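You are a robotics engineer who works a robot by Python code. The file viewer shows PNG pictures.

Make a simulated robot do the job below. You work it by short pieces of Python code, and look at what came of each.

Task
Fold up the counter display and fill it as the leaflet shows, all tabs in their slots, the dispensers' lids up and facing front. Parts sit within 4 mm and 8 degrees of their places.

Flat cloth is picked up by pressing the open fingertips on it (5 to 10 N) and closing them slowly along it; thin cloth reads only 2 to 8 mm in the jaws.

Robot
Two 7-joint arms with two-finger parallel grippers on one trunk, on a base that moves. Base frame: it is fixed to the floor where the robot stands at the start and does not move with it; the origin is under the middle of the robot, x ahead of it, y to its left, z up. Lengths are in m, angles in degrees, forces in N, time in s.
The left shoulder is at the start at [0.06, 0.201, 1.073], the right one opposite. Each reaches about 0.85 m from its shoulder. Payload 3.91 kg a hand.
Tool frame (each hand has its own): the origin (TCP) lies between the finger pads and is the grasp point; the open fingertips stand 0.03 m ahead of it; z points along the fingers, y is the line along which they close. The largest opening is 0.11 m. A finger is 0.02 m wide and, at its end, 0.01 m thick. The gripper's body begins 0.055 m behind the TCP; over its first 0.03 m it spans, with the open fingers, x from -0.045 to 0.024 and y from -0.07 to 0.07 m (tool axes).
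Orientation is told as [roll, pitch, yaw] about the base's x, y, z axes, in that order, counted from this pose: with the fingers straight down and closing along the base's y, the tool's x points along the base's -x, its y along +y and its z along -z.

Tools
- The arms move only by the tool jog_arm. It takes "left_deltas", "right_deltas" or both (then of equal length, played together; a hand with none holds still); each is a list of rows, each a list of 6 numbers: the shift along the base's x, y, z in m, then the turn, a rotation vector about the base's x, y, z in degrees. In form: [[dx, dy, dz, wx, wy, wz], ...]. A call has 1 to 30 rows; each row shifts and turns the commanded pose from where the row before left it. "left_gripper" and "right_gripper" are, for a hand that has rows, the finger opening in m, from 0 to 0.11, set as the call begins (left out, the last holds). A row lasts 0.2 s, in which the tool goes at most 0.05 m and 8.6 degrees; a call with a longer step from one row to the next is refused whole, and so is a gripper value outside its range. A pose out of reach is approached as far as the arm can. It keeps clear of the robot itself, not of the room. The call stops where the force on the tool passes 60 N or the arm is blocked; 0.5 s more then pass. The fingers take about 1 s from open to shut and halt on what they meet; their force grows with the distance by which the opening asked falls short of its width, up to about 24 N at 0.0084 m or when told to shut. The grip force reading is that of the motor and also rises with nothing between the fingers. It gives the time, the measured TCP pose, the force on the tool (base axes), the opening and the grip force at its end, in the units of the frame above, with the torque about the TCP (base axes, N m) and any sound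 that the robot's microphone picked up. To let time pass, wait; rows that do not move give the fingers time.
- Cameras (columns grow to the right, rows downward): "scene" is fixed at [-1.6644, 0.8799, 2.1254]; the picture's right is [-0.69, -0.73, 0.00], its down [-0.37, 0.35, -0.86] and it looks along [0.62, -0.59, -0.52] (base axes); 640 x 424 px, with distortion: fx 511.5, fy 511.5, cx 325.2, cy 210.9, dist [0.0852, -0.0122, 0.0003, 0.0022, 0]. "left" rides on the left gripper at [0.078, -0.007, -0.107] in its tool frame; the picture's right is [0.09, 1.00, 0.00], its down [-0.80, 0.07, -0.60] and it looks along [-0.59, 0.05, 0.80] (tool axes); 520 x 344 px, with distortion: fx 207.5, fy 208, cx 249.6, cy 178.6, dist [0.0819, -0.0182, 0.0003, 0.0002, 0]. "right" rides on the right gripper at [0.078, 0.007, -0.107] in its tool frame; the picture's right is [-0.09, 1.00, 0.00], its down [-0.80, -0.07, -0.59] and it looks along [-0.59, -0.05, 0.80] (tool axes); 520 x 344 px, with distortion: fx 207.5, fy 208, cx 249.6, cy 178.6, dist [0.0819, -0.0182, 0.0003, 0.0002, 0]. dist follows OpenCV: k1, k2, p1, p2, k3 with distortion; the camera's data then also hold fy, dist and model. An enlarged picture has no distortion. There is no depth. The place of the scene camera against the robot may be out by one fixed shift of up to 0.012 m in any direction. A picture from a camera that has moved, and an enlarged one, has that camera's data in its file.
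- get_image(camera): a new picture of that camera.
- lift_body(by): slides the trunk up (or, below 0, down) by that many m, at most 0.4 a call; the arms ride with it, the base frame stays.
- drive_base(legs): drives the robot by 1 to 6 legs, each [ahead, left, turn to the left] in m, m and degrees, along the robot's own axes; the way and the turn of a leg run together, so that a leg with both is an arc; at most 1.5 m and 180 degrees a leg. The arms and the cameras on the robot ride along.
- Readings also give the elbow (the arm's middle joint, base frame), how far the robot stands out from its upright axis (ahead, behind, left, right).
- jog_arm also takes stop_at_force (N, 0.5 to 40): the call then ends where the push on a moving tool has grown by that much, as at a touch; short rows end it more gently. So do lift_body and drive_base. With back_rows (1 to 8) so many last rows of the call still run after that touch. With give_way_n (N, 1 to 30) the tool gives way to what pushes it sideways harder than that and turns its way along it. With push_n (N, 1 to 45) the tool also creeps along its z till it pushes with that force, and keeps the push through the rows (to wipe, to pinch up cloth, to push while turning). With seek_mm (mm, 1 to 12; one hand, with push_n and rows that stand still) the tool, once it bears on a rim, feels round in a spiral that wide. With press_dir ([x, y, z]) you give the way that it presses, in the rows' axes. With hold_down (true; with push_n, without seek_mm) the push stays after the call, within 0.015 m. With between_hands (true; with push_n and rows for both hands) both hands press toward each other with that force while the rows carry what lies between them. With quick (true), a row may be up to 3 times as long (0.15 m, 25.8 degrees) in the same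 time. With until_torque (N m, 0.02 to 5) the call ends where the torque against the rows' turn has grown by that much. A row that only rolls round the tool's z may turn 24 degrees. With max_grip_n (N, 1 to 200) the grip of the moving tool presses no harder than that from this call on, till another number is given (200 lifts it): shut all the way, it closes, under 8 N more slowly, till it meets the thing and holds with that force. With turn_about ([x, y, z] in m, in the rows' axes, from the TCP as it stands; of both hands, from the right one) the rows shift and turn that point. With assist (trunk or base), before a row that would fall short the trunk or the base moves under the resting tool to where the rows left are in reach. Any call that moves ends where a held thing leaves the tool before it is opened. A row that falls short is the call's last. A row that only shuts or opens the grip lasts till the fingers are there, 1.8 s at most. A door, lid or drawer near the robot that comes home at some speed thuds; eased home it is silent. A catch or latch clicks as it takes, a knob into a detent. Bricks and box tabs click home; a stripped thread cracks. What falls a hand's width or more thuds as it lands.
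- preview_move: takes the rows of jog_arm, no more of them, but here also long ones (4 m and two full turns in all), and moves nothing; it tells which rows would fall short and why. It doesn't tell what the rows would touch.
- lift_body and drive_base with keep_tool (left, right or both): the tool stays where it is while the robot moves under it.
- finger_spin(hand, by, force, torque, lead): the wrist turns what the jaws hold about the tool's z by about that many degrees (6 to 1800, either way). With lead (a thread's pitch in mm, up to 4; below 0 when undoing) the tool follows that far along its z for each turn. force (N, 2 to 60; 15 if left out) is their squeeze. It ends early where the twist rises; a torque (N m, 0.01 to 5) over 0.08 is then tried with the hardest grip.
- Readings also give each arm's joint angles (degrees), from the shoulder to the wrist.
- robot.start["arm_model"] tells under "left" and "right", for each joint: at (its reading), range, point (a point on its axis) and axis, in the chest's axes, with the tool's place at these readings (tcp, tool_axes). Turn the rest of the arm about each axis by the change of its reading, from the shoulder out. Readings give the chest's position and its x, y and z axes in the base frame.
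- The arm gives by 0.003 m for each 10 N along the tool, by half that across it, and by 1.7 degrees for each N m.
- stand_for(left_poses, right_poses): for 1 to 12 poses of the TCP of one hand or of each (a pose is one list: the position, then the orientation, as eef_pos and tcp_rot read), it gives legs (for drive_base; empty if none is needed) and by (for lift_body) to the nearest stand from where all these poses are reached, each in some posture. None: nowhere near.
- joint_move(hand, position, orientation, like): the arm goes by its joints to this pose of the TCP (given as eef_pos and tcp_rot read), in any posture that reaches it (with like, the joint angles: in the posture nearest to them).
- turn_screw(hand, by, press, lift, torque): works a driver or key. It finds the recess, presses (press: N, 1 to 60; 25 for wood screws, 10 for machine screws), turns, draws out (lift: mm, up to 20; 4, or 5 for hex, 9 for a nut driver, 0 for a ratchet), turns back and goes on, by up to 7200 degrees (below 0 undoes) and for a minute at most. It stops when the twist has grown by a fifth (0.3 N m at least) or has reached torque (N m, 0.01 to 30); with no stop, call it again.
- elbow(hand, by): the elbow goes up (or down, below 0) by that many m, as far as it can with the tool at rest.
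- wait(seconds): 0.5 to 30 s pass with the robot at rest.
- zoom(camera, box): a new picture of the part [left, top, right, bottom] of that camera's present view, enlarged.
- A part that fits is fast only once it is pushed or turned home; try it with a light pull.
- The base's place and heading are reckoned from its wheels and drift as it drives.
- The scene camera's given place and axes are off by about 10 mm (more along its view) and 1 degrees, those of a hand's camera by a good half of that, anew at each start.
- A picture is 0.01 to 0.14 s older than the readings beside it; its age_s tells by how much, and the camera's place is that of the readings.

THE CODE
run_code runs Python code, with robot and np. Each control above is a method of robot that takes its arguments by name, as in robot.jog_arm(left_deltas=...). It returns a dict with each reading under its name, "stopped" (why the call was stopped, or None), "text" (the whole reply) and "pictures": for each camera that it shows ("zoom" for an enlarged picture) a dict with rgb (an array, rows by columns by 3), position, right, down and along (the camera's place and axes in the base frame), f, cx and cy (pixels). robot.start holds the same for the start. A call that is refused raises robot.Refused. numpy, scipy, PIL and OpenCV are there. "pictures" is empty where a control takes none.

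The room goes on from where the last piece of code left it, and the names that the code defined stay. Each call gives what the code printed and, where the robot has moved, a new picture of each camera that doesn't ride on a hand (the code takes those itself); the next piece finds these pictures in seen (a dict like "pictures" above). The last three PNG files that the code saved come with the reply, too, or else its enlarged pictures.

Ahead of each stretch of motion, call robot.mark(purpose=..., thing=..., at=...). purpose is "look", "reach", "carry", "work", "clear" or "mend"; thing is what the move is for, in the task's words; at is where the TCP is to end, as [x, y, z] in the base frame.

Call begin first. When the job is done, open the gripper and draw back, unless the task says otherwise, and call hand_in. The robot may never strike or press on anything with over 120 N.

Request:
begin()

```text
The code runs in /workdir/runs/start0.
time_s: 0.0
left_eef_pos: [0.3917, 0.2127, 1.2071]
left_tcp_rot: [0.0, 0.1, 0.0]
left_force: [-0.8, 0.3, -0.7]
left_wrist_torque: [0.01, -0.01, -0.01]
left_gripper_width: 0.11
left_gripper_force: 0.1
left_joint angles: [-19.0, 5.9, -1.4, 86.6, -19.0, 93.5, 17.4]
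left_elbow: [0.0938, 0.3062, 1.394]
right_eef_pos: [0.3536, -0.1333, 1.1504]
right_tcp_rot: [-0.1, 0.1, -0.1]
right_force: [-0.7, -0.2, 0.5]
right_wrist_torque: [0.0, 0.0, 0.01]
right_gripper_width: 0.1099
right_gripper_force: 0.0
right_joint angles: [-17.6, 6.2, 12.4, 101.4, -18.7, 83.3, 34.0]
right_elbow: [0.0951, -0.3067, 1.3929]
trunk travel left (down, up): [-0.517, 0.073]
robot x, y, heading: [0.0, -0.0029, 0.1]
stands out: [0.438, 0.287, 0.377, 0.38]
chest position: [0.0023, -0.0001, 1.0724]
chest axes: [[1.0, 0.0, -0.0012], [0.0, 1.0, -0.0001], [0.0012, 0.0001, 1.0]]
at 0 s; pictures: scene
```

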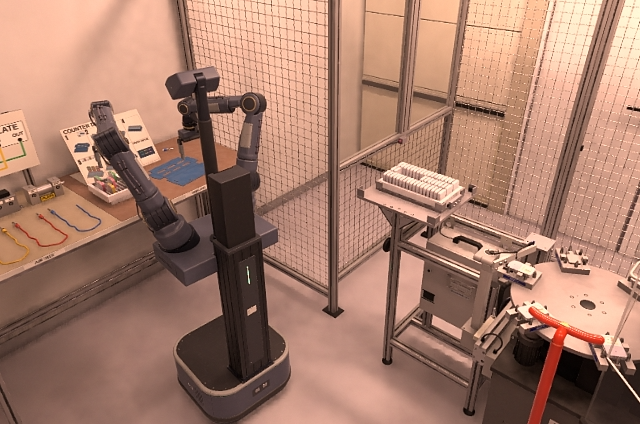

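```python
from PIL import Image
import json
def save(p,name,scale=1):
    im=Image.fromarray(np.asarray(p['rgb']).astype(np.uint8))
    if scale!=1: im=im.resize((int(im.width*scale),int(im.height*scale)),Image.LANCZOS)
    im.save(name)
print(robot.start.keys())
print(robot.start['arm_model'])
z=robot.zoom(camera='scene',box=[50,90,230,210]); save(z['pictures']['zoom'],'a.png')
print(z['text'])
l=robot.get_image(camera='left'); save(l['pictures']['left'],'b.png',2)
r=robot.get_image(camera='right'); save(r['pictures']['right'],'c.png',2)
print({k:v for k,v in r['pictures']['right'].items() if k!='rgb'})
```

```text
dict_keys(['stopped', 'text', 'time_s', 'left_eef_pos', 'left_tcp_rot', 'left_force', 'left_wrist_torque', 'left_gripper_width', 'left_gripper_force', 'left_joint angles', 'left_elbow', 'right_eef_pos', 'right_tcp_rot', 'right_force', 'right_wrist_torque', 'right_gripper_width', 'right_gripper_force', 'right_joint angles', 'right_elbow', 'trunk travel left (down, up)', 'robot x, y, heading', 'stands out', 'chest position', 'chest axes', 'pictures', 'arm_model'])
{'left': {'at': [-18.95, 5.91, -1.37, 86.64, -18.98, 93.53, 17.42], 'range': [[-129.0, 129.0], [-84.0, 118.0], [-147.0, 147.0], [2.0, 152.0], [-164.0, 164.0], [-115.0, 115.0], [-172.0, 172.0]], 'point': [[0.0589, 0.1461, -0.1509], [0.0587, 0.2013, 0.0003], [0.0684, 0.2327, 0.0962], [0.0912, 0.3059, 0.3201], [0.1863, 0.2761, 0.3264], [0.3883, 0.2127, 0.3397], [0.3884, 0.2127, 0.2697]], 'axis': [[-0.0011, 0.3428, 0.9394], [0.3252, 0.8885, -0.3238], [-0.0962, -0.3096, -0.946], [0.3026, 0.8963, -0.3241], [-0.9523, 0.2987, -0.0629], [0.2993, 0.9542, 0.0005], [-0.0015, -0.0001, 1.0]], 'slides': [False, False, False, False, False, False, False], 'tcp': [0.3886, 0.2127, 0.1347], 'tool_axes': [[-1.0, 0.0, -0.0015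], [0.0, 1.0, 0.0001], [0.0015, 0.0001, -1.0]]}, 'right': {'at': [-17.57, 6.18, 12.43, 101.44, -18.72, 83.29, 34.03], 'range': [[-129.0, 129.0], [-84.0, 118.0], [-147.0, 147.0], [2.0, 152.0], [-164.0, 164.0], [-115.0, 115.0], [-172.0, 172.0]], 'point': [[0.0589, -0.1463, -0.1509], [0.0587, -0.2015, 0.0003], [0.069, -0.233, 0.0961], [0.093, -0.3065, 0.3197], [0.1752, -0.251, 0.3082], [0.3499, -0.1331, 0.2836], [0.35, -0.1331, 0.2136]], 'axis': [[0.0011, 0.343, -0.9393], [-0.3023, 0.8955, 0.3266], [0.1016, -0.3105, 0.9452], [-0.4992, 0.8059, 0.3184], [0.8233, 0.5557, -0.1157], [-0.5595, 0.8288, -0.0005], [0.0013, 0.0002, -1.0]], 'slides': [False, False, False, False, False, False, False], 'tcp': [0.3502, -0.1331, 0.0786], 'tool_axes': [[-1.0, 0.0001, -0.0013], [0.0001, 1.0, 0.0002], [0.0013, 0.0002, -1.0]]}}
3.54 times; it has an f, cx and cy of its own
{'position': array([ 0.2766, -0.1261,  1.2587]), 'right': array([ 8.850e-02,  9.961e-01, -6.000e-04]), 'down': array([ 0.801 , -0.0708,  0.5946]), 'along': array([ 0.5922, -0.0532, -0.8041]), 'f': 207.5, 'cx': 249.6, 'cy': 178.6, 'fy': 208.0, 'dist': array([ 0.0819, -0.0182,  0.0003,  0.0002,  0.    ]), 'model': 'radial', 'age_s': 0.087}
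at 0 s; pictures: a.png, b.png, c.png
```

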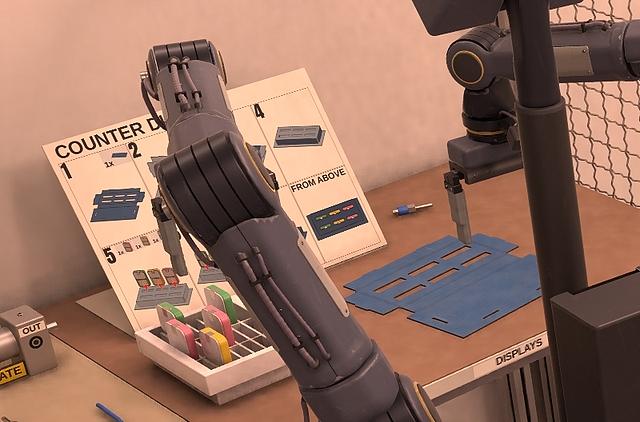

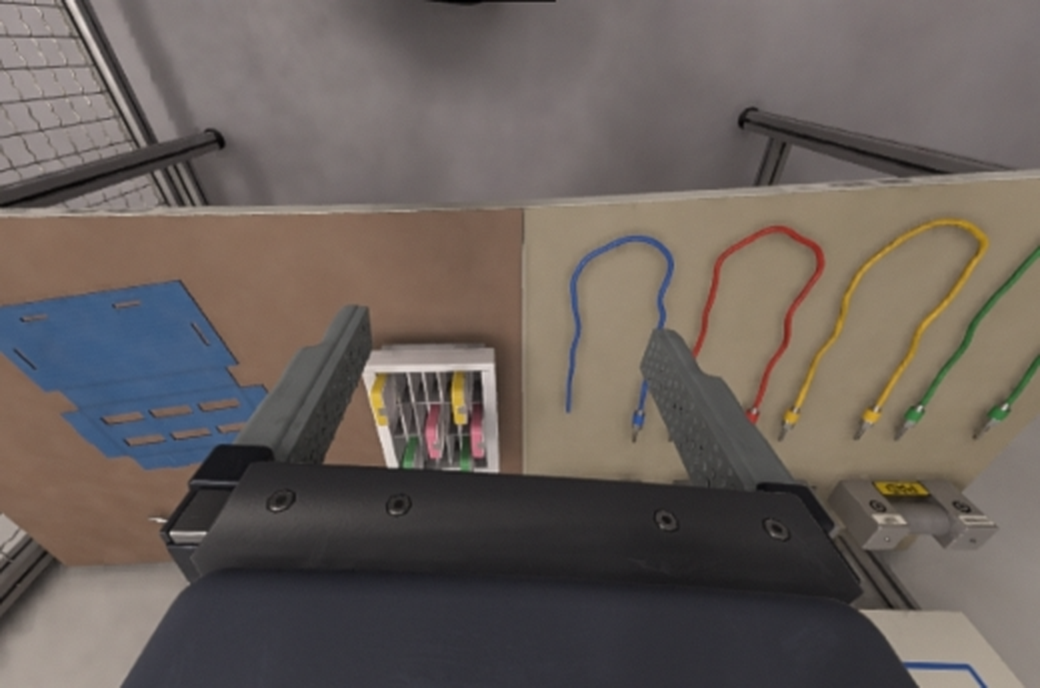

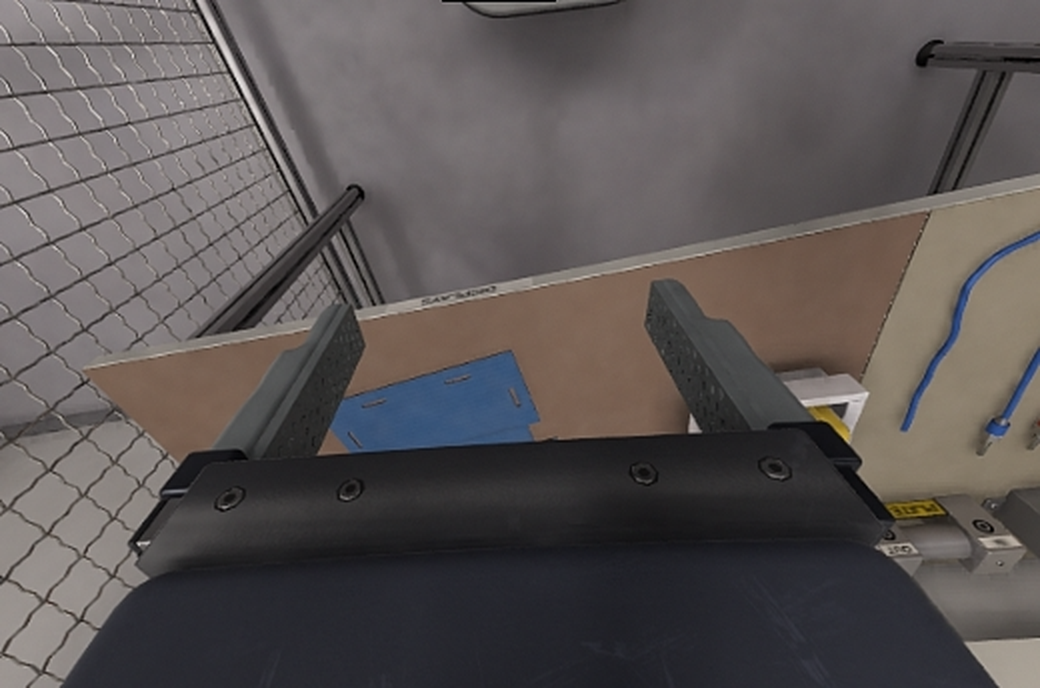

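```python
def Z(cam,box,name=None,scale=1,rot=False):
    z=robot.zoom(camera=cam,box=[float(b) for b in box]); p=z['pictures']['zoom']
    if name:
        im=Image.fromarray(np.asarray(p['rgb']).astype(np.uint8))
        if scale!=1: im=im.resize((int(im.width*scale),int(im.height*scale)),Image.LANCZOS)
        if rot: im=im.rotate(180)
        im.save(name)
    return p
p1=Z('scene',[55,115,125,190],'a.png',2)
p2=Z('scene',[105,105,175,170],'b.png',2)
p3=Z('scene',[138,145,213,195],'c.png',2)
print(p1['rgb'].shape,{k:v for k,v in p3.items() if k!='rgb'})
```

```text
(422, 640, 3) {'position': array([-1.6644,  0.8799,  2.1254]), 'right': array([-0.6871, -0.7266,  0.    ]), 'down': array([-0.3746,  0.3542, -0.8569]), 'along': array([ 0.6226, -0.5887, -0.5156]), 'f': 4335.2, 'cx': 1580.0, 'cy': 556.1, 'age_s': 0.112}
at 0 s; pictures: a.png, b.png, c.png
```

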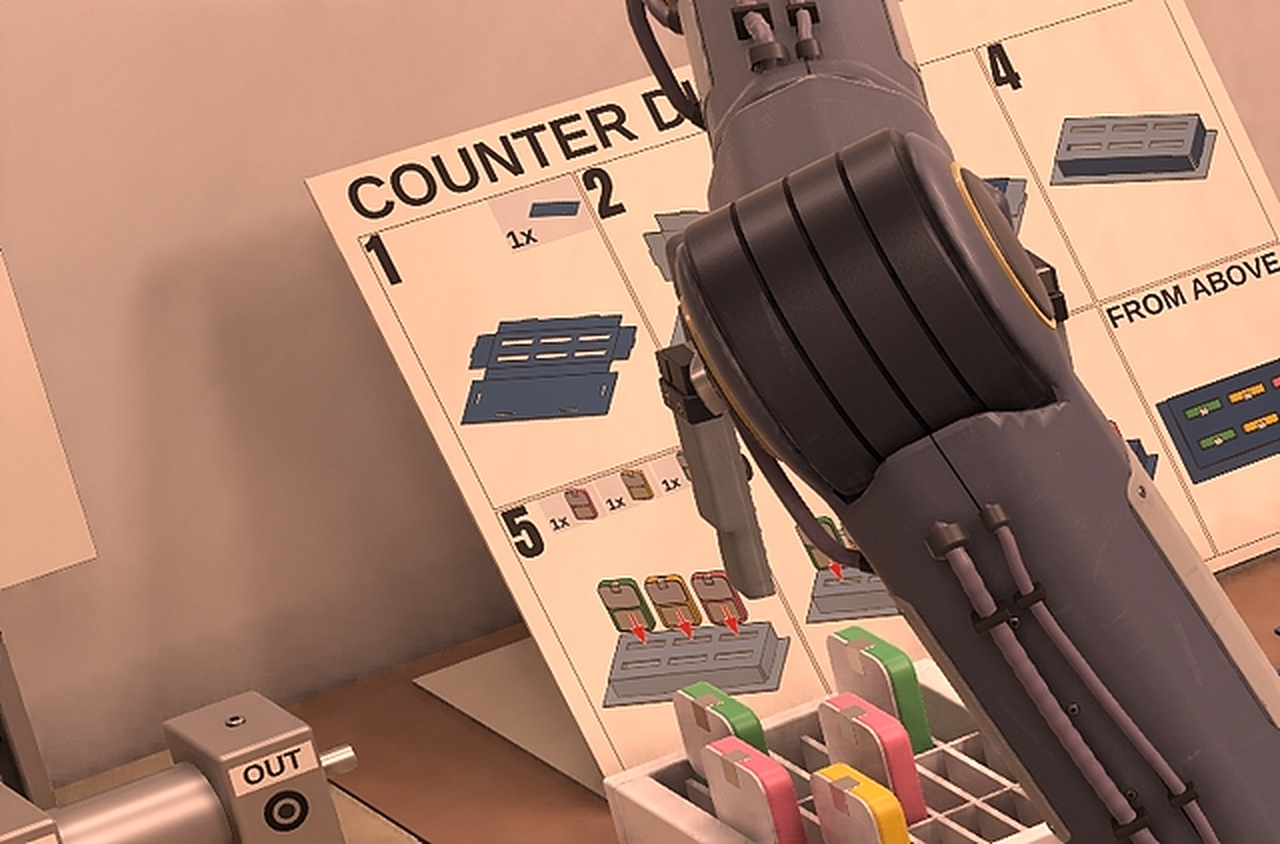

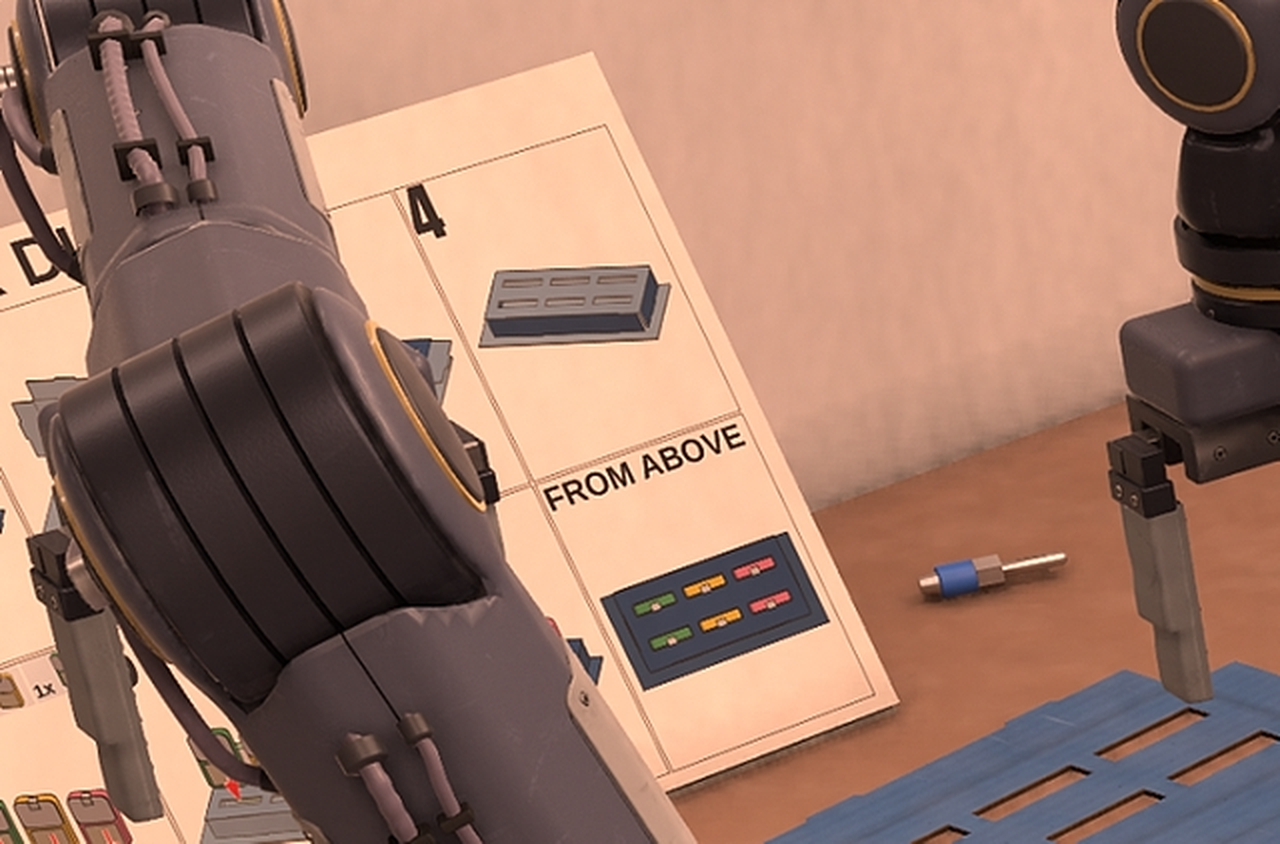

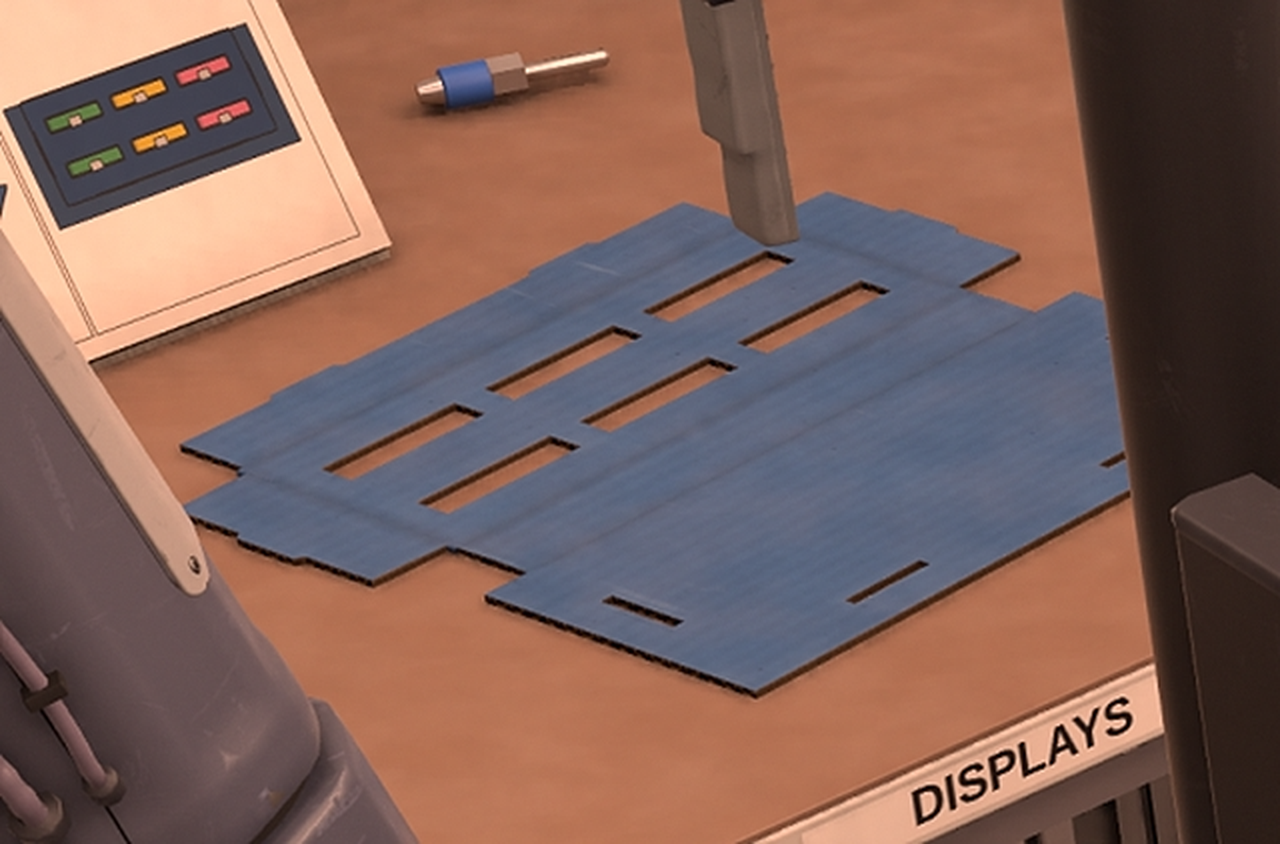

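```python
import cv2
from scipy.spatial.transform import Rotation as Rot
def ray(p,u,v):
    f=p['f']; fy=p.get('fy',f)
    if p.get('dist') is not None:
        K=np.array([[f,0,p['cx']],[0,fy,p['cy']],[0,0,1]])
        x,y=cv2.undistortPoints(np.array([[[u,v]]],float),K,np.array(p['dist'],float))[0,0]
    else:
        x=(u-p['cx'])/f; y=(v-p['cy'])/fy
    d=np.array(p['along'])+x*np.array(p['right'])+y*np.array(p['down'])
    return np.array(p['position'],float),d/np.linalg.norm(d)
def onz(p,u,v,z):
    o,d=ray(p,u,v); return o+d*(z-o[2])/d[2]
def proj(p,X):
    X=np.atleast_2d(X)-np.array(p['position'])
    x=X@np.array(p['right']); y=X@np.array(p['down']); z=X@np.array(p['along'])
    x=x/z;y=y/z
    if p.get('dist') is not None:
        k1,k2,q1,q2,k3=p['dist']; r2=x*x+y*y; s=1+k1*r2+k2*r2*r2
        x,y=x*s+2*q1*x*y+q2*(r2+2*x*x), y*s+q1*(r2+2*y*y)+2*q2*x*y
    return np.stack([p['f']*x+p['cx'],p.get('fy',p['f'])*y+p['cy']],1)
def tri(rays):
    A=np.zeros((3,3));b=np.zeros(3)
    for o,d in rays:
        M=np.eye(3)-np.outer(d,d);A+=M;b+=M@o
    X=np.linalg.solve(A,b)
    return X,[float(np.linalg.norm(np.cross(X-o,d))) for o,d in rays]
np.set_printoptions(precision=4,suppress=True)
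pl=Z('left',[0,130,150,245],'a.png',2)
pr=Z('right',[160,165,280,235],'b.png',2)
pb=Z('left',[170,165,260,240],'c.png',2)
for p in (pl,pr,pb): print(p['rgb'].shape,{k:v for k,v in p.items() if k!='rgb'})
```

```text
(347, 520, 3) {'position': array([0.3159, 0.207 , 1.3124]), 'right': array([-0.0883,  0.9961,  0.0005]), 'down': array([0.8018, 0.0708, 0.5933]), 'along': array([ 0.5909,  0.0528, -0.805 ]), 'f': 641.3, 'cx': 769.5, 'cy': 146.7, 'age_s': 0.088}
(347, 520, 3) {'position': array([ 0.2766, -0.1261,  1.2587]), 'right': array([ 0.0885,  0.9961, -0.0006]), 'down': array([ 0.801 , -0.0708,  0.5946]), 'along': array([ 0.5922, -0.0532, -0.8041]), 'f': 909.5, 'cx': 386.9, 'cy': 80.5, 'age_s': 0.087}
(347, 520, 3) {'position': array([0.3159, 0.207 , 1.3124]), 'right': array([-0.0883,  0.9961,  0.0005]), 'down': array([0.8018, 0.0708, 0.5933]), 'along': array([ 0.5909,  0.0528, -0.805 ]), 'f': 967.3, 'cx': 419.1, 'cy': 63.1, 'age_s': 0.088}
at 0 s; pictures: a.png, b.png, c.png
```

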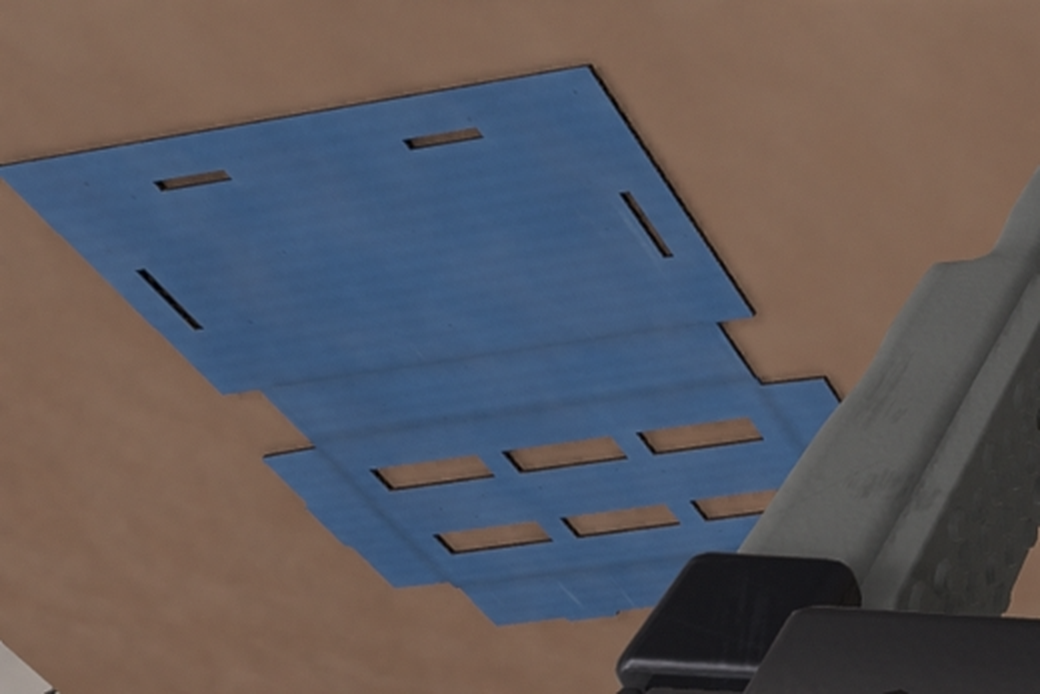

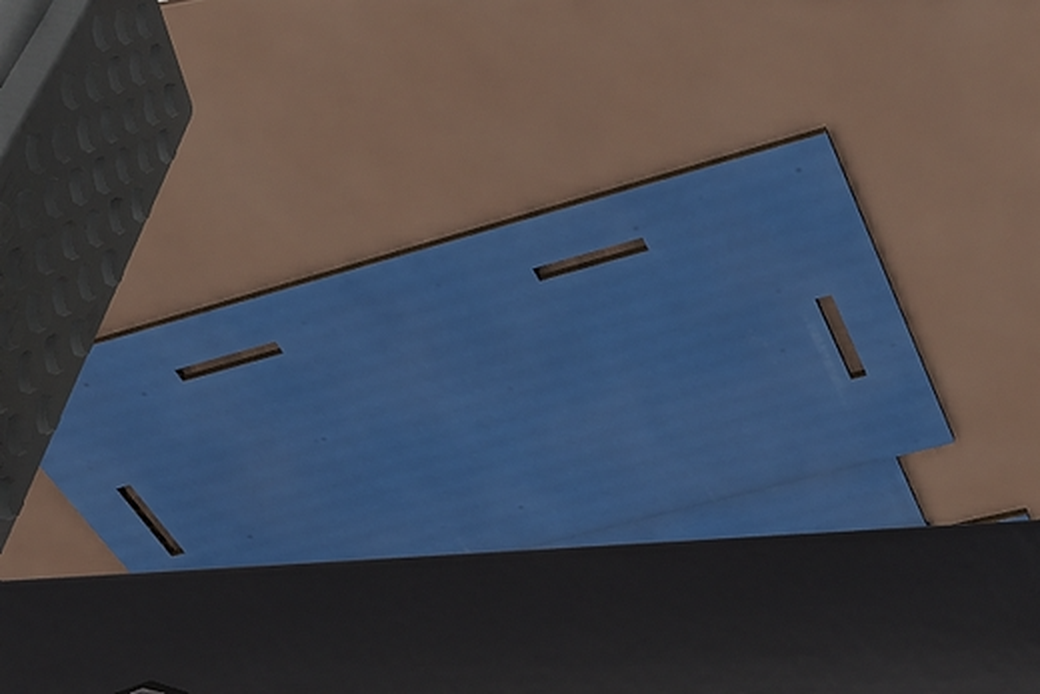

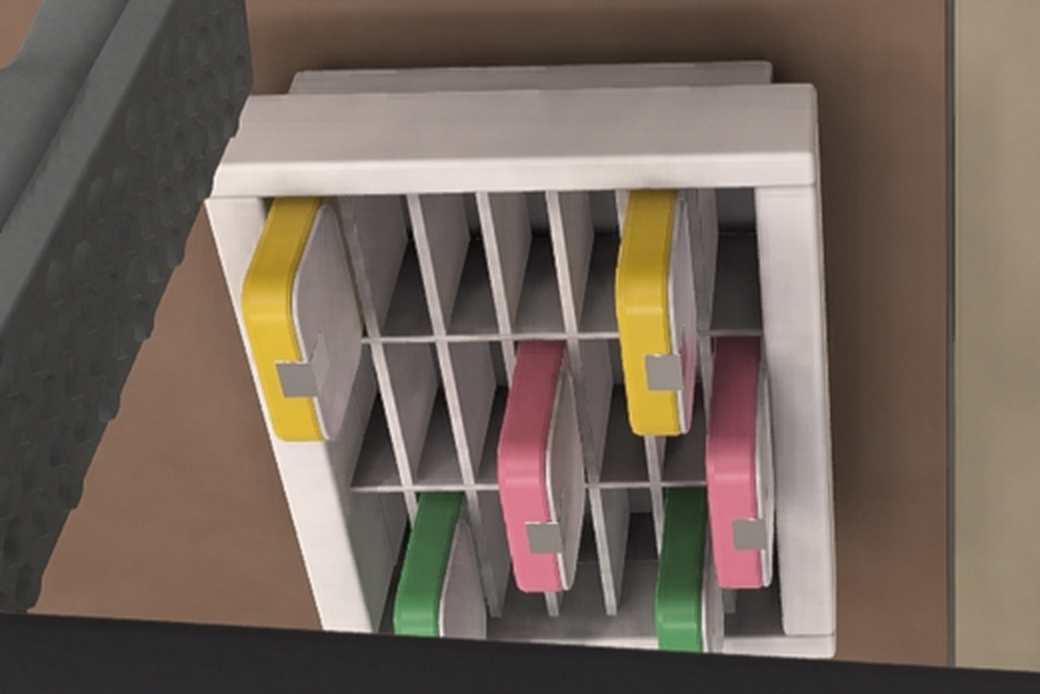

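```python
def R2(p,U,V,s=2): return ray(p,(U+.5)/s-.5,(V+.5)/s-.5)
def O2(p,U,V,z,s=2): return onz(p,(U+.5)/s-.5,(V+.5)/s-.5,z)
pts={'nl':((589,66),(825,132),(756,689)),'fl':((752,315),(951,438),(486,595)),'sl':((646,224),(841,337),(643,610)),'sfl':((443,139),(591,259),(887,582)),'sfr':((193,180),(229,362),None),'sr':((169,299),(150,520),None)}
for k,(a,b,c) in pts.items():
    rs=[R2(pl,*a),R2(pr,*b)]
    print(k,tri(rs), tri(rs+[R2(p3,*c)]) if c else '')
```

```text
nl (array([ 0.5678, -0.1388,  0.8581]), [0.003960195417426469, 0.00396019541742656]) (array([ 0.5582, -0.1577,  0.863 ]), [0.02221824055618315, 0.019829517867205493, 0.039655739738351986])
fl (array([ 0.6863, -0.1083,  0.8591]), [0.003699399992730674, 0.0036993999927304962]) (array([ 0.6665, -0.1245,  0.8712]), [0.026463850684355982, 0.01624742212536072, 0.04082803890537807])
sl (array([ 0.6408, -0.1393,  0.8595]), [0.0034632885928808843, 0.00346328859288112]) (array([ 0.6282, -0.1575,  0.8659]), [0.023456263694075552, 0.019104105543318983, 0.040531173359592776])
sfl (array([ 0.607 , -0.2091,  0.8572]), [0.0038180850950341196, 0.003818085095034076]) (array([ 0.6047, -0.2316,  0.8538]), [0.017741771844554912, 0.022715372144008802, 0.03845109862126421])
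sfr (array([ 0.6405, -0.3256,  0.8524]), [0.0030703111953560057, 0.003070311195355996]) 
sr (array([ 0.7077, -0.3706,  0.8511]), [0.0027904563827569353, 0.002790456382756996])
at 0 s; pictures: none, as the robot has not moved
```

```python
def ortho(p,z,xr,yr,res=0.001):
    xs=np.arange(xr[1],xr[0],-res); ys=np.arange(yr[1],yr[0],-res)
    Y,X=np.meshgrid(ys,xs)
    P=np.stack([X.ravel(),Y.ravel(),np.full(X.size,z)],1)
    uv=proj(p,P).astype(np.float32).reshape(X.shape+(2,))
    return cv2.remap(np.asarray(p['rgb']).astype(np.uint8),uv[...,0],uv[...,1],cv2.INTER_CUBIC)
def grid(im,xr,yr,res,step=0.05):
    im=im.copy()
    for x in np.arange(np.ceil(xr[0]/step)*step,xr[1],step):
        v=int(round((xr[1]-x)/res)); cv2.line(im,(0,v),(12,v),(255,255,0),1); cv2.putText(im,'%.2f'%x,(14,v+4),0,0.4,(255,255,0),1)
    for y in np.arange(np.ceil(yr[0]/step)*step,yr[1],step):
        u=int(round((yr[1]-y)/res)); cv2.line(im,(u,0),(u,12),(255,255,0),1); cv2.putText(im,'%.2f'%y,(u-18,26),0,0.4,(255,255,0),1)
    return im
L0=l['pictures']['left'];R0=r['pictures']['right']
xr=(0.2,1.3);yr=(-0.9,0.6)
Image.fromarray(grid(ortho(L0,0.855,xr,yr,0.0015),xr,yr,0.0015,0.1)).save('a.png')
Image.fromarray(grid(ortho(R0,0.855,xr,yr,0.0015),xr,yr,0.0015,0.1)).save('b.png')
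xr=(0.52,1.0);yr=(-0.47,0.0)
Image.fromarray(grid(ortho(pl,0.856,xr,yr,0.0005),xr,yr,0.0005)).save('c.png')
```

```text
at 0 s; pictures: a.png, b.png, c.png
```

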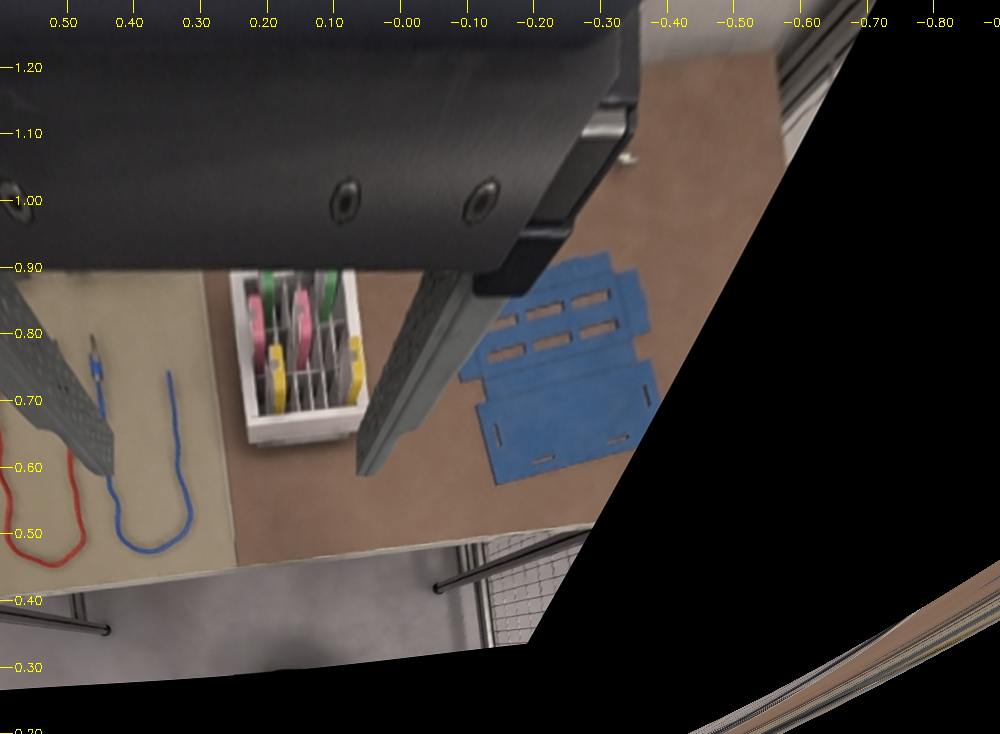

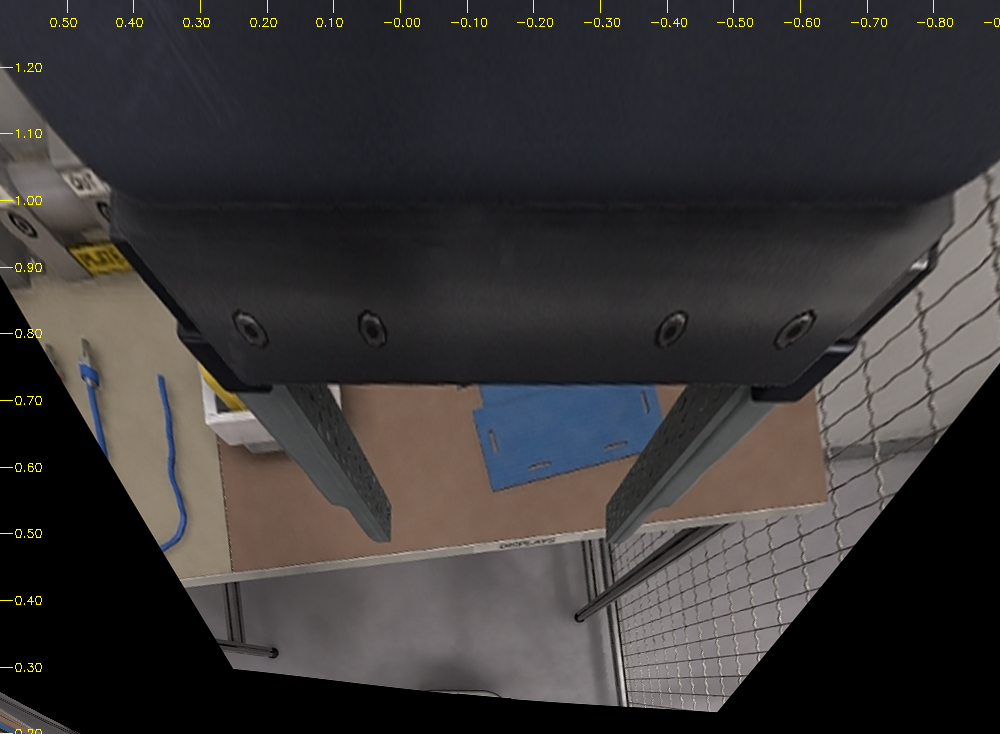

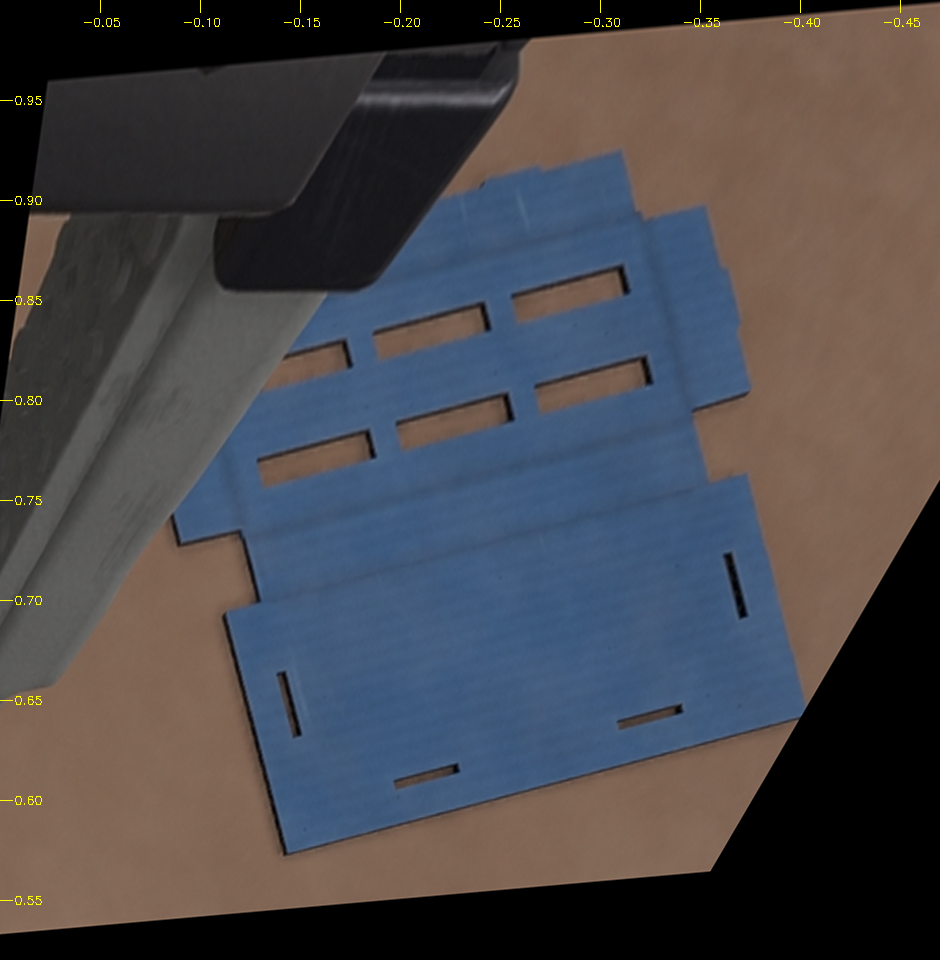

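```python
S0=robot.start['pictures']['scene']
print('leg R',O2(R0,355,193,0),O2(L0,214,140,0),'leg L',O2(R0,928,53,0),O2(L0,748,120,0))
print('fence',O2(R0,212,0,0),O2(R0,372,300,0),'post',onz(S0,333,313,0))
print('base front',O2(R0,540,15,0.25))
print('chest corners',[onz(S0,u,v,0.92) for u,v in [(152,243),(183,270),(277,228),(255,213)]])
print('edge',O2(R0,85,370,.855),O2(R0,930,212,.855))
AM=robot.start['arm_model']
R_home=np.array([[-1,0,0],[0,1,0],[0,0,-1.]])
def rpy2R(rpy): return Rot.from_euler('xyz',rpy,degrees=True).as_matrix()@R_home
def R2rpy(R): return Rot.from_matrix(R@R_home.T).as_euler('xyz',degrees=True)
def fk(hand,q):
    m=AM[hand]; Rm=np.eye(3); t=np.zeros(3); P=[]
    for i in range(7):
        a=np.array(m['axis'][i]);a/=np.linalg.norm(a);p=np.array(m['point'][i])
        P.append(Rm@p+t)
        Ri=Rot.from_rotvec(a*np.radians(q[i]-m['at'][i])).as_matrix()
        t=Rm@(p-Ri@p)+t; Rm=Rm@Ri
    return Rm@np.array(m['tcp'])+t, Rm@np.array(m['tool_axes']).T, np.array(P)
p=Z('scene',[130,150,330,300],'a.png',2)
p=Z('right',[95,140,200,235],'b.png',2)
p=Z('right',[300,130,405,225],'c.png',2)
```

```text
leg R [ 0.582  -0.5716  0.    ] [ 0.6113 -0.5525  0.    ] leg L [0.4145 0.8611 0.    ] [0.4337 0.8864 0.    ]
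fence [ 0.1672 -0.7576  0.    ] [ 0.9233 -0.6197  0.    ] post [ 0.0015 -0.7597  0.    ]
base front [ 0.2514 -0.0507  0.25  ]
chest corners [array([0.0947, 0.1966, 0.92  ]), array([-0.1535,  0.1983,  0.92  ]), array([-0.1698, -0.2462,  0.92  ]), array([-0.0034, -0.2523,  0.92  ])]
edge [ 0.5489 -0.6369  0.855 ] [0.4441 0.2527 0.855 ]
at 0 s; pictures: a.png, b.png, c.png
```

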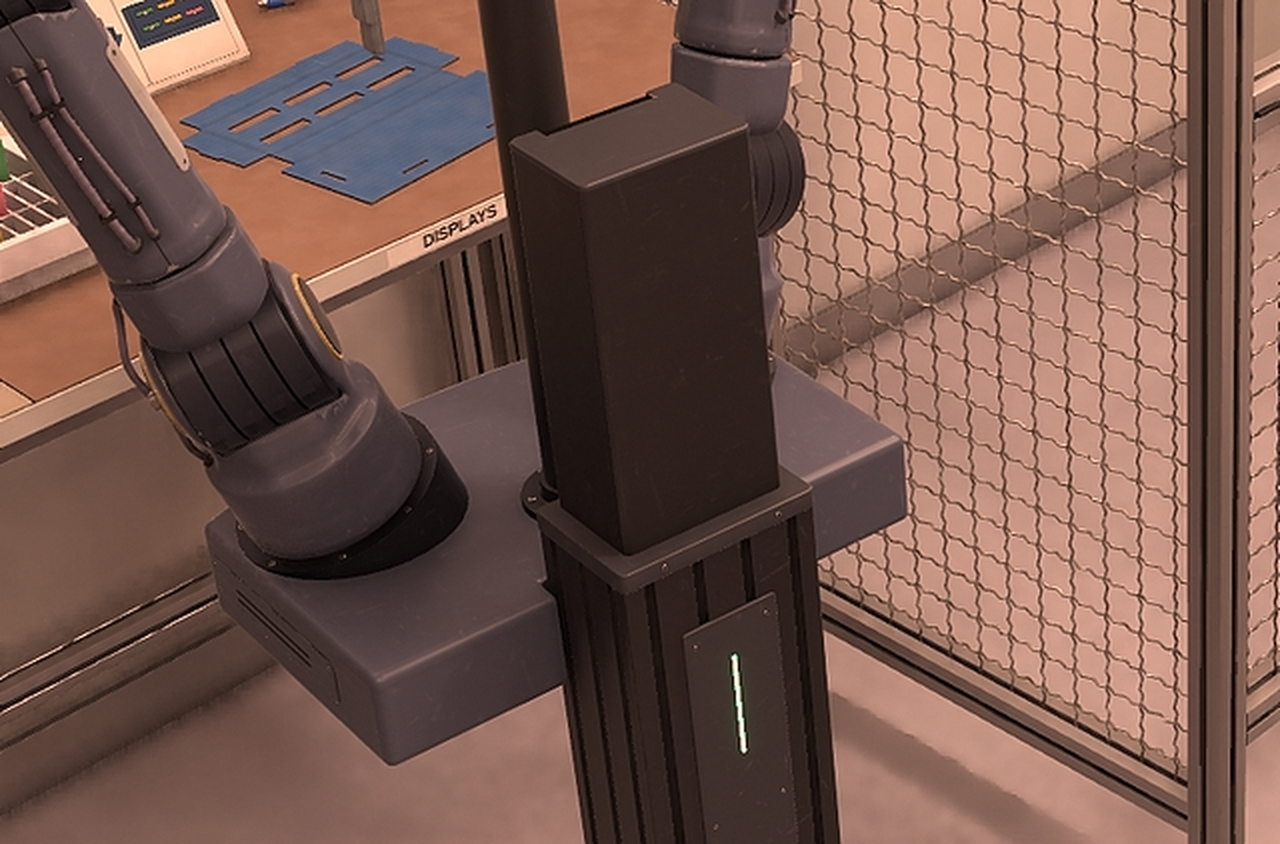

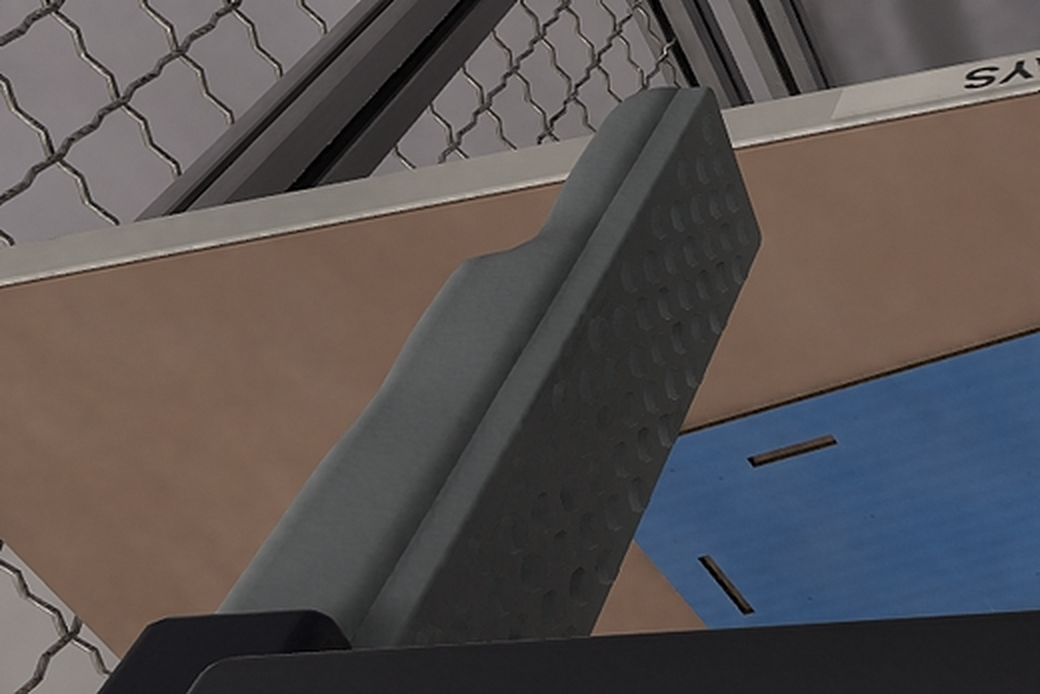

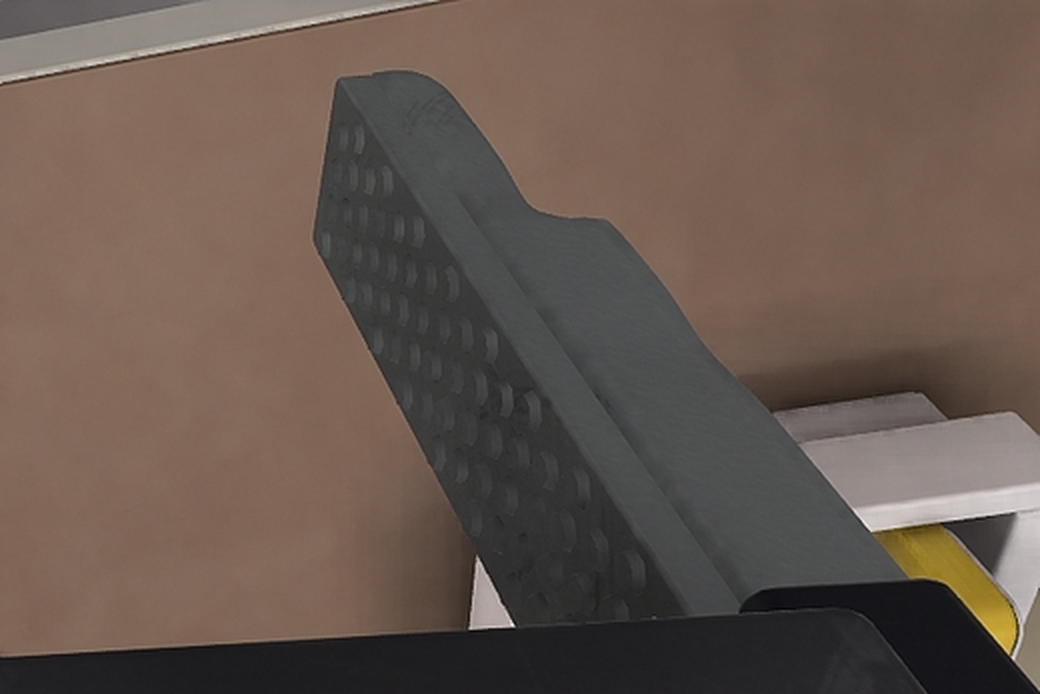

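```python
from scipy.optimize import least_squares
def Rz(a): return Rot.from_euler('z',a,degrees=True).as_matrix()
def Rax(ax,a): 
    ax=np.array(ax,float); return Rot.from_rotvec(ax/np.linalg.norm(ax)*np.radians(a)).as_matrix()
def ik(hand,P,R,stand,q0=None,cz=1.0724):
    C=Rz(stand[2]); c=np.array([stand[0],stand[1],cz])
    Pc=C.T@(P-c); Rc=C.T@R
    rg=np.array(AM[hand]['range']); 
    if q0 is None: q0=np.array(AM[hand]['at'])
    def f(q):
        p,r,_=fk(hand,q)
        return np.r_[(p-Pc)*1000,np.degrees(Rot.from_matrix(r@Rc.T).as_rotvec())*3,(q-q0)*0.003,q[2]*0.006]
    s=least_squares(f,np.clip(q0,rg[:,0]+1,rg[:,1]-1),bounds=(rg[:,0],rg[:,1]))
    return s.x,np.linalg.norm(s.fun[:6]),C@fk(hand,s.x)[2][3]+c
BO=np.array([0.724,-0.241,0.855]); BY=14.8
def B(u,v,w=0): return BO+Rz(BY)@np.array([u,v,w])
ev=Rz(BY)[:,1]; eu=Rz(BY)[:,0]
def tipPose(tip,R): return tip-0.03*R[:,2],R
Rr=rpy2R([0,0,BY+90]); Rl=rpy2R([0,0,BY-90])
tests=[('right','pinch',*tipPose(B(.087,0),Rr)),
('right','70',*tipPose(B(.03,0,.082),Rax(ev,-70)@Rr)),
('right','face60',*tipPose(B(.06,0,.1),Rax(ev,30)@Rr)),
('right','face90',*tipPose(B(.0,0,.12),Rr)),
('right','face160',*tipPose(B(-.08,0,.065),Rax(ev,-70)@Rr)),
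('left','hold',*tipPose(B(-.06,.11),Rax(eu,-15)@Rl)),
('left','corner',*tipPose(B(-.12,.13),Rax(eu,-25)@Rl)),
('left','green',np.array([.82,.1,.94]),rpy2R([0,0,7])),
('left','slotR',B(-.03,-.07,.085),rpy2R([0,0,BY+90])),
]
for st in [(0.2,-0.17,7),(0.26,-0.17,7)]:
    print(st)
    for h,n,P,R in tests:
        q,e,el=ik(h,P,R,st); print(h,n,np.round(q),round(e,1),el)
```

```text
(0.2, -0.17, 7)
right pinch [ -4.  60.   9.  66. -32.  62. -72.] 0.0 [ 0.5773 -0.3673  1.2385]
right 70 [  46.   69.   62.  130. -164.   69.    7.] 10.8 [ 0.5319 -0.588   1.1116]
right face60 [-14.  75. -20.  23.  -0. 115. -89.] 3.0 [ 0.5914 -0.2792  1.1821]
right face90 [ -8.  37.   9.  85. -27.  66. -70.] 0.0 [ 0.4906 -0.4055  1.3358]
right face160 [ -71.  106.  -60.  149. -164.   82.  160.] 13.7 [ 0.3464 -0.0315  1.092 ]
left hold [-16.  50.  11. 102. -27.  32. -36.] 0.0 [0.4781 0.0751 1.3031]
left corner [ -7.  44.  17. 120. -32.  15. -33.] 0.0 [0.4573 0.1219 1.3116]
left green [ -3.  61.  -1.  48. -20.  73.   9.] 0.0 [0.5212 0.1124 1.2338]
left slotR [-46.  75.  -6.  45.  -9.  74. 145.] 0.0 [ 0.4839 -0.1237  1.2335]
(0.26, -0.17, 7)
right pinch [ -4.  53.  10.  83. -35.  54. -64.] 0.0 [ 0.6149 -0.3826  1.2722]
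right 70 [  15.   48.   29.  141. -164.   76.   47.] 11.7 [ 0.5988 -0.4732  1.2637]
right face60 [ -8.  61.   9.  52. -21. 103. -75.] 0.0 [ 0.6341 -0.3434  1.243 ]
right face90 [-10.  29.   9.  99. -27.  61. -65.] 0.0 [ 0.5139 -0.4171  1.3591]
right face160 [ -21.   72.  -10.  152. -164.  114.   90.] 31.4 [ 0.6323 -0.2547  1.2096]
left hold [-19.  45.  11. 114. -32.  25. -27.] 0.0 [0.5166 0.0748 1.3241]
left corner [-13.  40.  12. 131. -43.   7. -17.] 0.0 [0.4973 0.1046 1.3339]
left green [ -3.  50.  -1.  69. -22.  64.  13.] 0.0 [0.5418 0.1286 1.2833]
left slotR [-51.  67.  -8.  64.  -7.  65. 149.] 0.0 [ 0.5095 -0.1214  1.2791]
at 0 s; pictures: none, as the robot has not moved
```

```python
for st in [(0.12,-0.19,10),(0.16,-0.19,10),(0.2,-0.19,10)]:
  for cz in (1.0724,):
    print(st,cz)
    q=None
    for a in (0,15,30,45,60,75,90):
        Rh=Rax(ev,-a); tip=BO+Rh@(B(.087,0)-BO)
        q,e,el=ik('right',*tipPose(tip,Rh@Rr),st,q,cz); print(' lift',a,np.round(q),round(e,1),el)
    q=None
    for a in (-25,-15,0,15,30,45,60,70):
        Rh=Rax(ev,-a); tip=B(0,0,.035)+Rh@np.array([0,0,.08])
        q,e,el=ik('right',*tipPose(tip,Rh@Rr),st,q,cz); print(' face',a,np.round(q),round(e,1),el)
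```

```text
(0.12, -0.19, 10) 1.0724
 lift 0 [ -3.  73.   6.  37. -27.  74. -81.] 0.0 [ 0.5329 -0.3395  1.174 ]
 lift 15 [ -5.  58.   2.  63. -29.  48. -74.] 0.0 [ 0.5016 -0.365   1.2478]
 lift 30 [ -8.  49.  -4.  83. -40.  24. -60.] 0.0 [ 0.4691 -0.3746  1.2929]
 lift 45 [   1.   44.    9.   99. -114.   21.    7.] 0.0 [ 0.4603 -0.4243  1.2982]
 lift 60 [   6.   44.   12.  111. -159.   37.   48.] 0.0 [ 0.461  -0.4413  1.2932]
 lift 75 [  43.   67.   60.  118. -164.   62.    9.] 21.0 [ 0.48   -0.5789  1.1234]
 lift 90 [ -45.   83.  -55.  121. -164.   83.  127.] 0.0 [ 0.4119 -0.1316  1.1899]
 face -25 [-10.  78. -20.  10.  -0. 115. -90.] 16.2 [ 0.5293 -0.2937  1.1558]
 face -15 [-10.  65.  -6.  33. -13.  99. -85.] 0.0 [ 0.5097 -0.3228  1.2244]
 face 0 [-11.  47.  -2.  66. -19.  71. -79.] 0.0 [ 0.4586 -0.3715  1.3046]
 face 15 [-11.  35.  -2.  89. -27.  47. -70.] 0.0 [ 0.4115 -0.4036  1.3449]
 face 30 [-14.  28.  -5. 108. -49.  23. -48.] 0.0 [ 0.3771 -0.417   1.3655]
 face 45 [   2.   28.   11.  123. -128.   26.   25.] 0.0 [ 0.3863 -0.4566  1.352 ]
 face 60 [  13.   37.   18.  134. -164.   52.   52.] 0.0 [ 0.432  -0.476   1.3106]
 face 70 [  48.   65.   58.  135. -164.   73.   13.] 20.1 [ 0.4602 -0.6018  1.1279]
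(0.16, -0.19, 10) 1.0724
 lift 0 [ -3.  65.   8.  54. -30.  67. -75.] 0.0 [ 0.5594 -0.3608  1.2139]
 lift 15 [ -6.  53.   2.  75. -32.  43. -68.] 0.0 [ 0.5246 -0.3749  1.2736]
 lift 30 [-11.  45.  -5.  93. -48.  21. -50.] 0.0 [ 0.4902 -0.3761  1.3133]
 lift 45 [   2.   41.   11.  107. -123.   25.   17.] 0.0 [ 0.4868 -0.4318  1.3106]
 lift 60 [   3.   41.   10.  119. -161.   42.   52.] 0.0 [ 0.4892 -0.4357  1.3073]
 lift 75 [ -17.   49.  -11.  125. -164.   66.   73.] 20.6 [ 0.4923 -0.3429  1.3085]
 lift 90 [ -42.   78.  -47.  128. -164.   91.  119.] 0.0 [ 0.4624 -0.155   1.2156]
 face -25 [ -7.  70.   6.  27. -22. 112. -82.] 0.0 [ 0.5638 -0.3236  1.1932]
 face -15 [ -9.  56.   2.  52. -19.  92. -79.] 0.0 [ 0.5297 -0.3537  1.2648]
 face 0 [-11.  41.   1.  77. -22.  67. -74.] 0.0 [ 0.4766 -0.388   1.3257]
 face 15 [-12.  30.  -1.  98. -30.  44. -65.] 0.0 [ 0.4283 -0.4139  1.3593]
 face 30 [-16.  24.  -5. 116. -57.  23. -38.] 0.0 [ 0.3949 -0.4255  1.3757]
 face 45 [  -2.   24.    9.  131. -132.   28.   33.] 0.0 [ 0.4077 -0.4541  1.3633]
 face 60 [   8.   36.   15.  141. -164.   58.   56.] 0.0 [ 0.4672 -0.4625  1.32  ]
 face 70 [ -45.   64.  -38.  142. -164.   77.  107.] 17.1 [ 0.4374 -0.1911  1.2851]
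(0.2, -0.19, 10) 1.0724
 lift 0 [ -3.  59.   9.  68. -32.  61. -70.] 0.0 [ 0.5851 -0.3753  1.2423]
 lift 15 [ -7.  48.   2.  86. -36.  39. -62.] 0.0 [ 0.5474 -0.3818  1.2949]
 lift 30 [-14.  41.  -7. 102. -59.  18. -37.] 0.0 [ 0.5113 -0.3767  1.3305]
 lift 45 [  -0.   38.   10.  115. -130.   28.   27.] 0.0 [ 0.5122 -0.4313  1.3243]
 lift 60 [  -1.   39.    7.  126. -161.   48.   56.] 0.0 [ 0.5188 -0.4276  1.3191]
 lift 75 [ -46.   63.  -41.  133. -164.   71.  106.] 15.8 [ 0.4718 -0.1938  1.2921]
 lift 90 [ -37.   74.  -37.  134. -164.  100.  110.] 0.0 [ 0.5199 -0.1838  1.2302]
 face -25 [ -7.  60.   8.  48. -21. 102. -76.] 0.0 [ 0.5842 -0.3516  1.2418]
 face -15 [-10.  49.   3.  65. -19.  86. -75.] 0.0 [ 0.5474 -0.3686  1.2948]
 face 0 [-12.  36.   1.  87. -22.  63. -71.] 0.0 [ 0.493  -0.3979  1.3443]
 face 15 [-15.  26.  -1. 106. -32.  42. -60.] 0.0 [ 0.4445 -0.4221  1.3715]
 face 30 [-18.  20.  -4. 123. -65.  23. -28.] 0.0 [ 0.4131 -0.4346  1.3835]
 face 45 [  -7.   21.    7.  138. -134.   32.   39.] 0.0 [ 0.4295 -0.4504  1.3732]
 face 60 [  -3.   36.    6.  148. -164.   64.   64.] 0.0 [ 0.5012 -0.4264  1.3344]
 face 70 [ -57.   78.  -47.  149. -164.   82.  127.] 8.3 [ 0.4273 -0.1146  1.2358]
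at 0 s; pictures: none, as the robot has not moved
```

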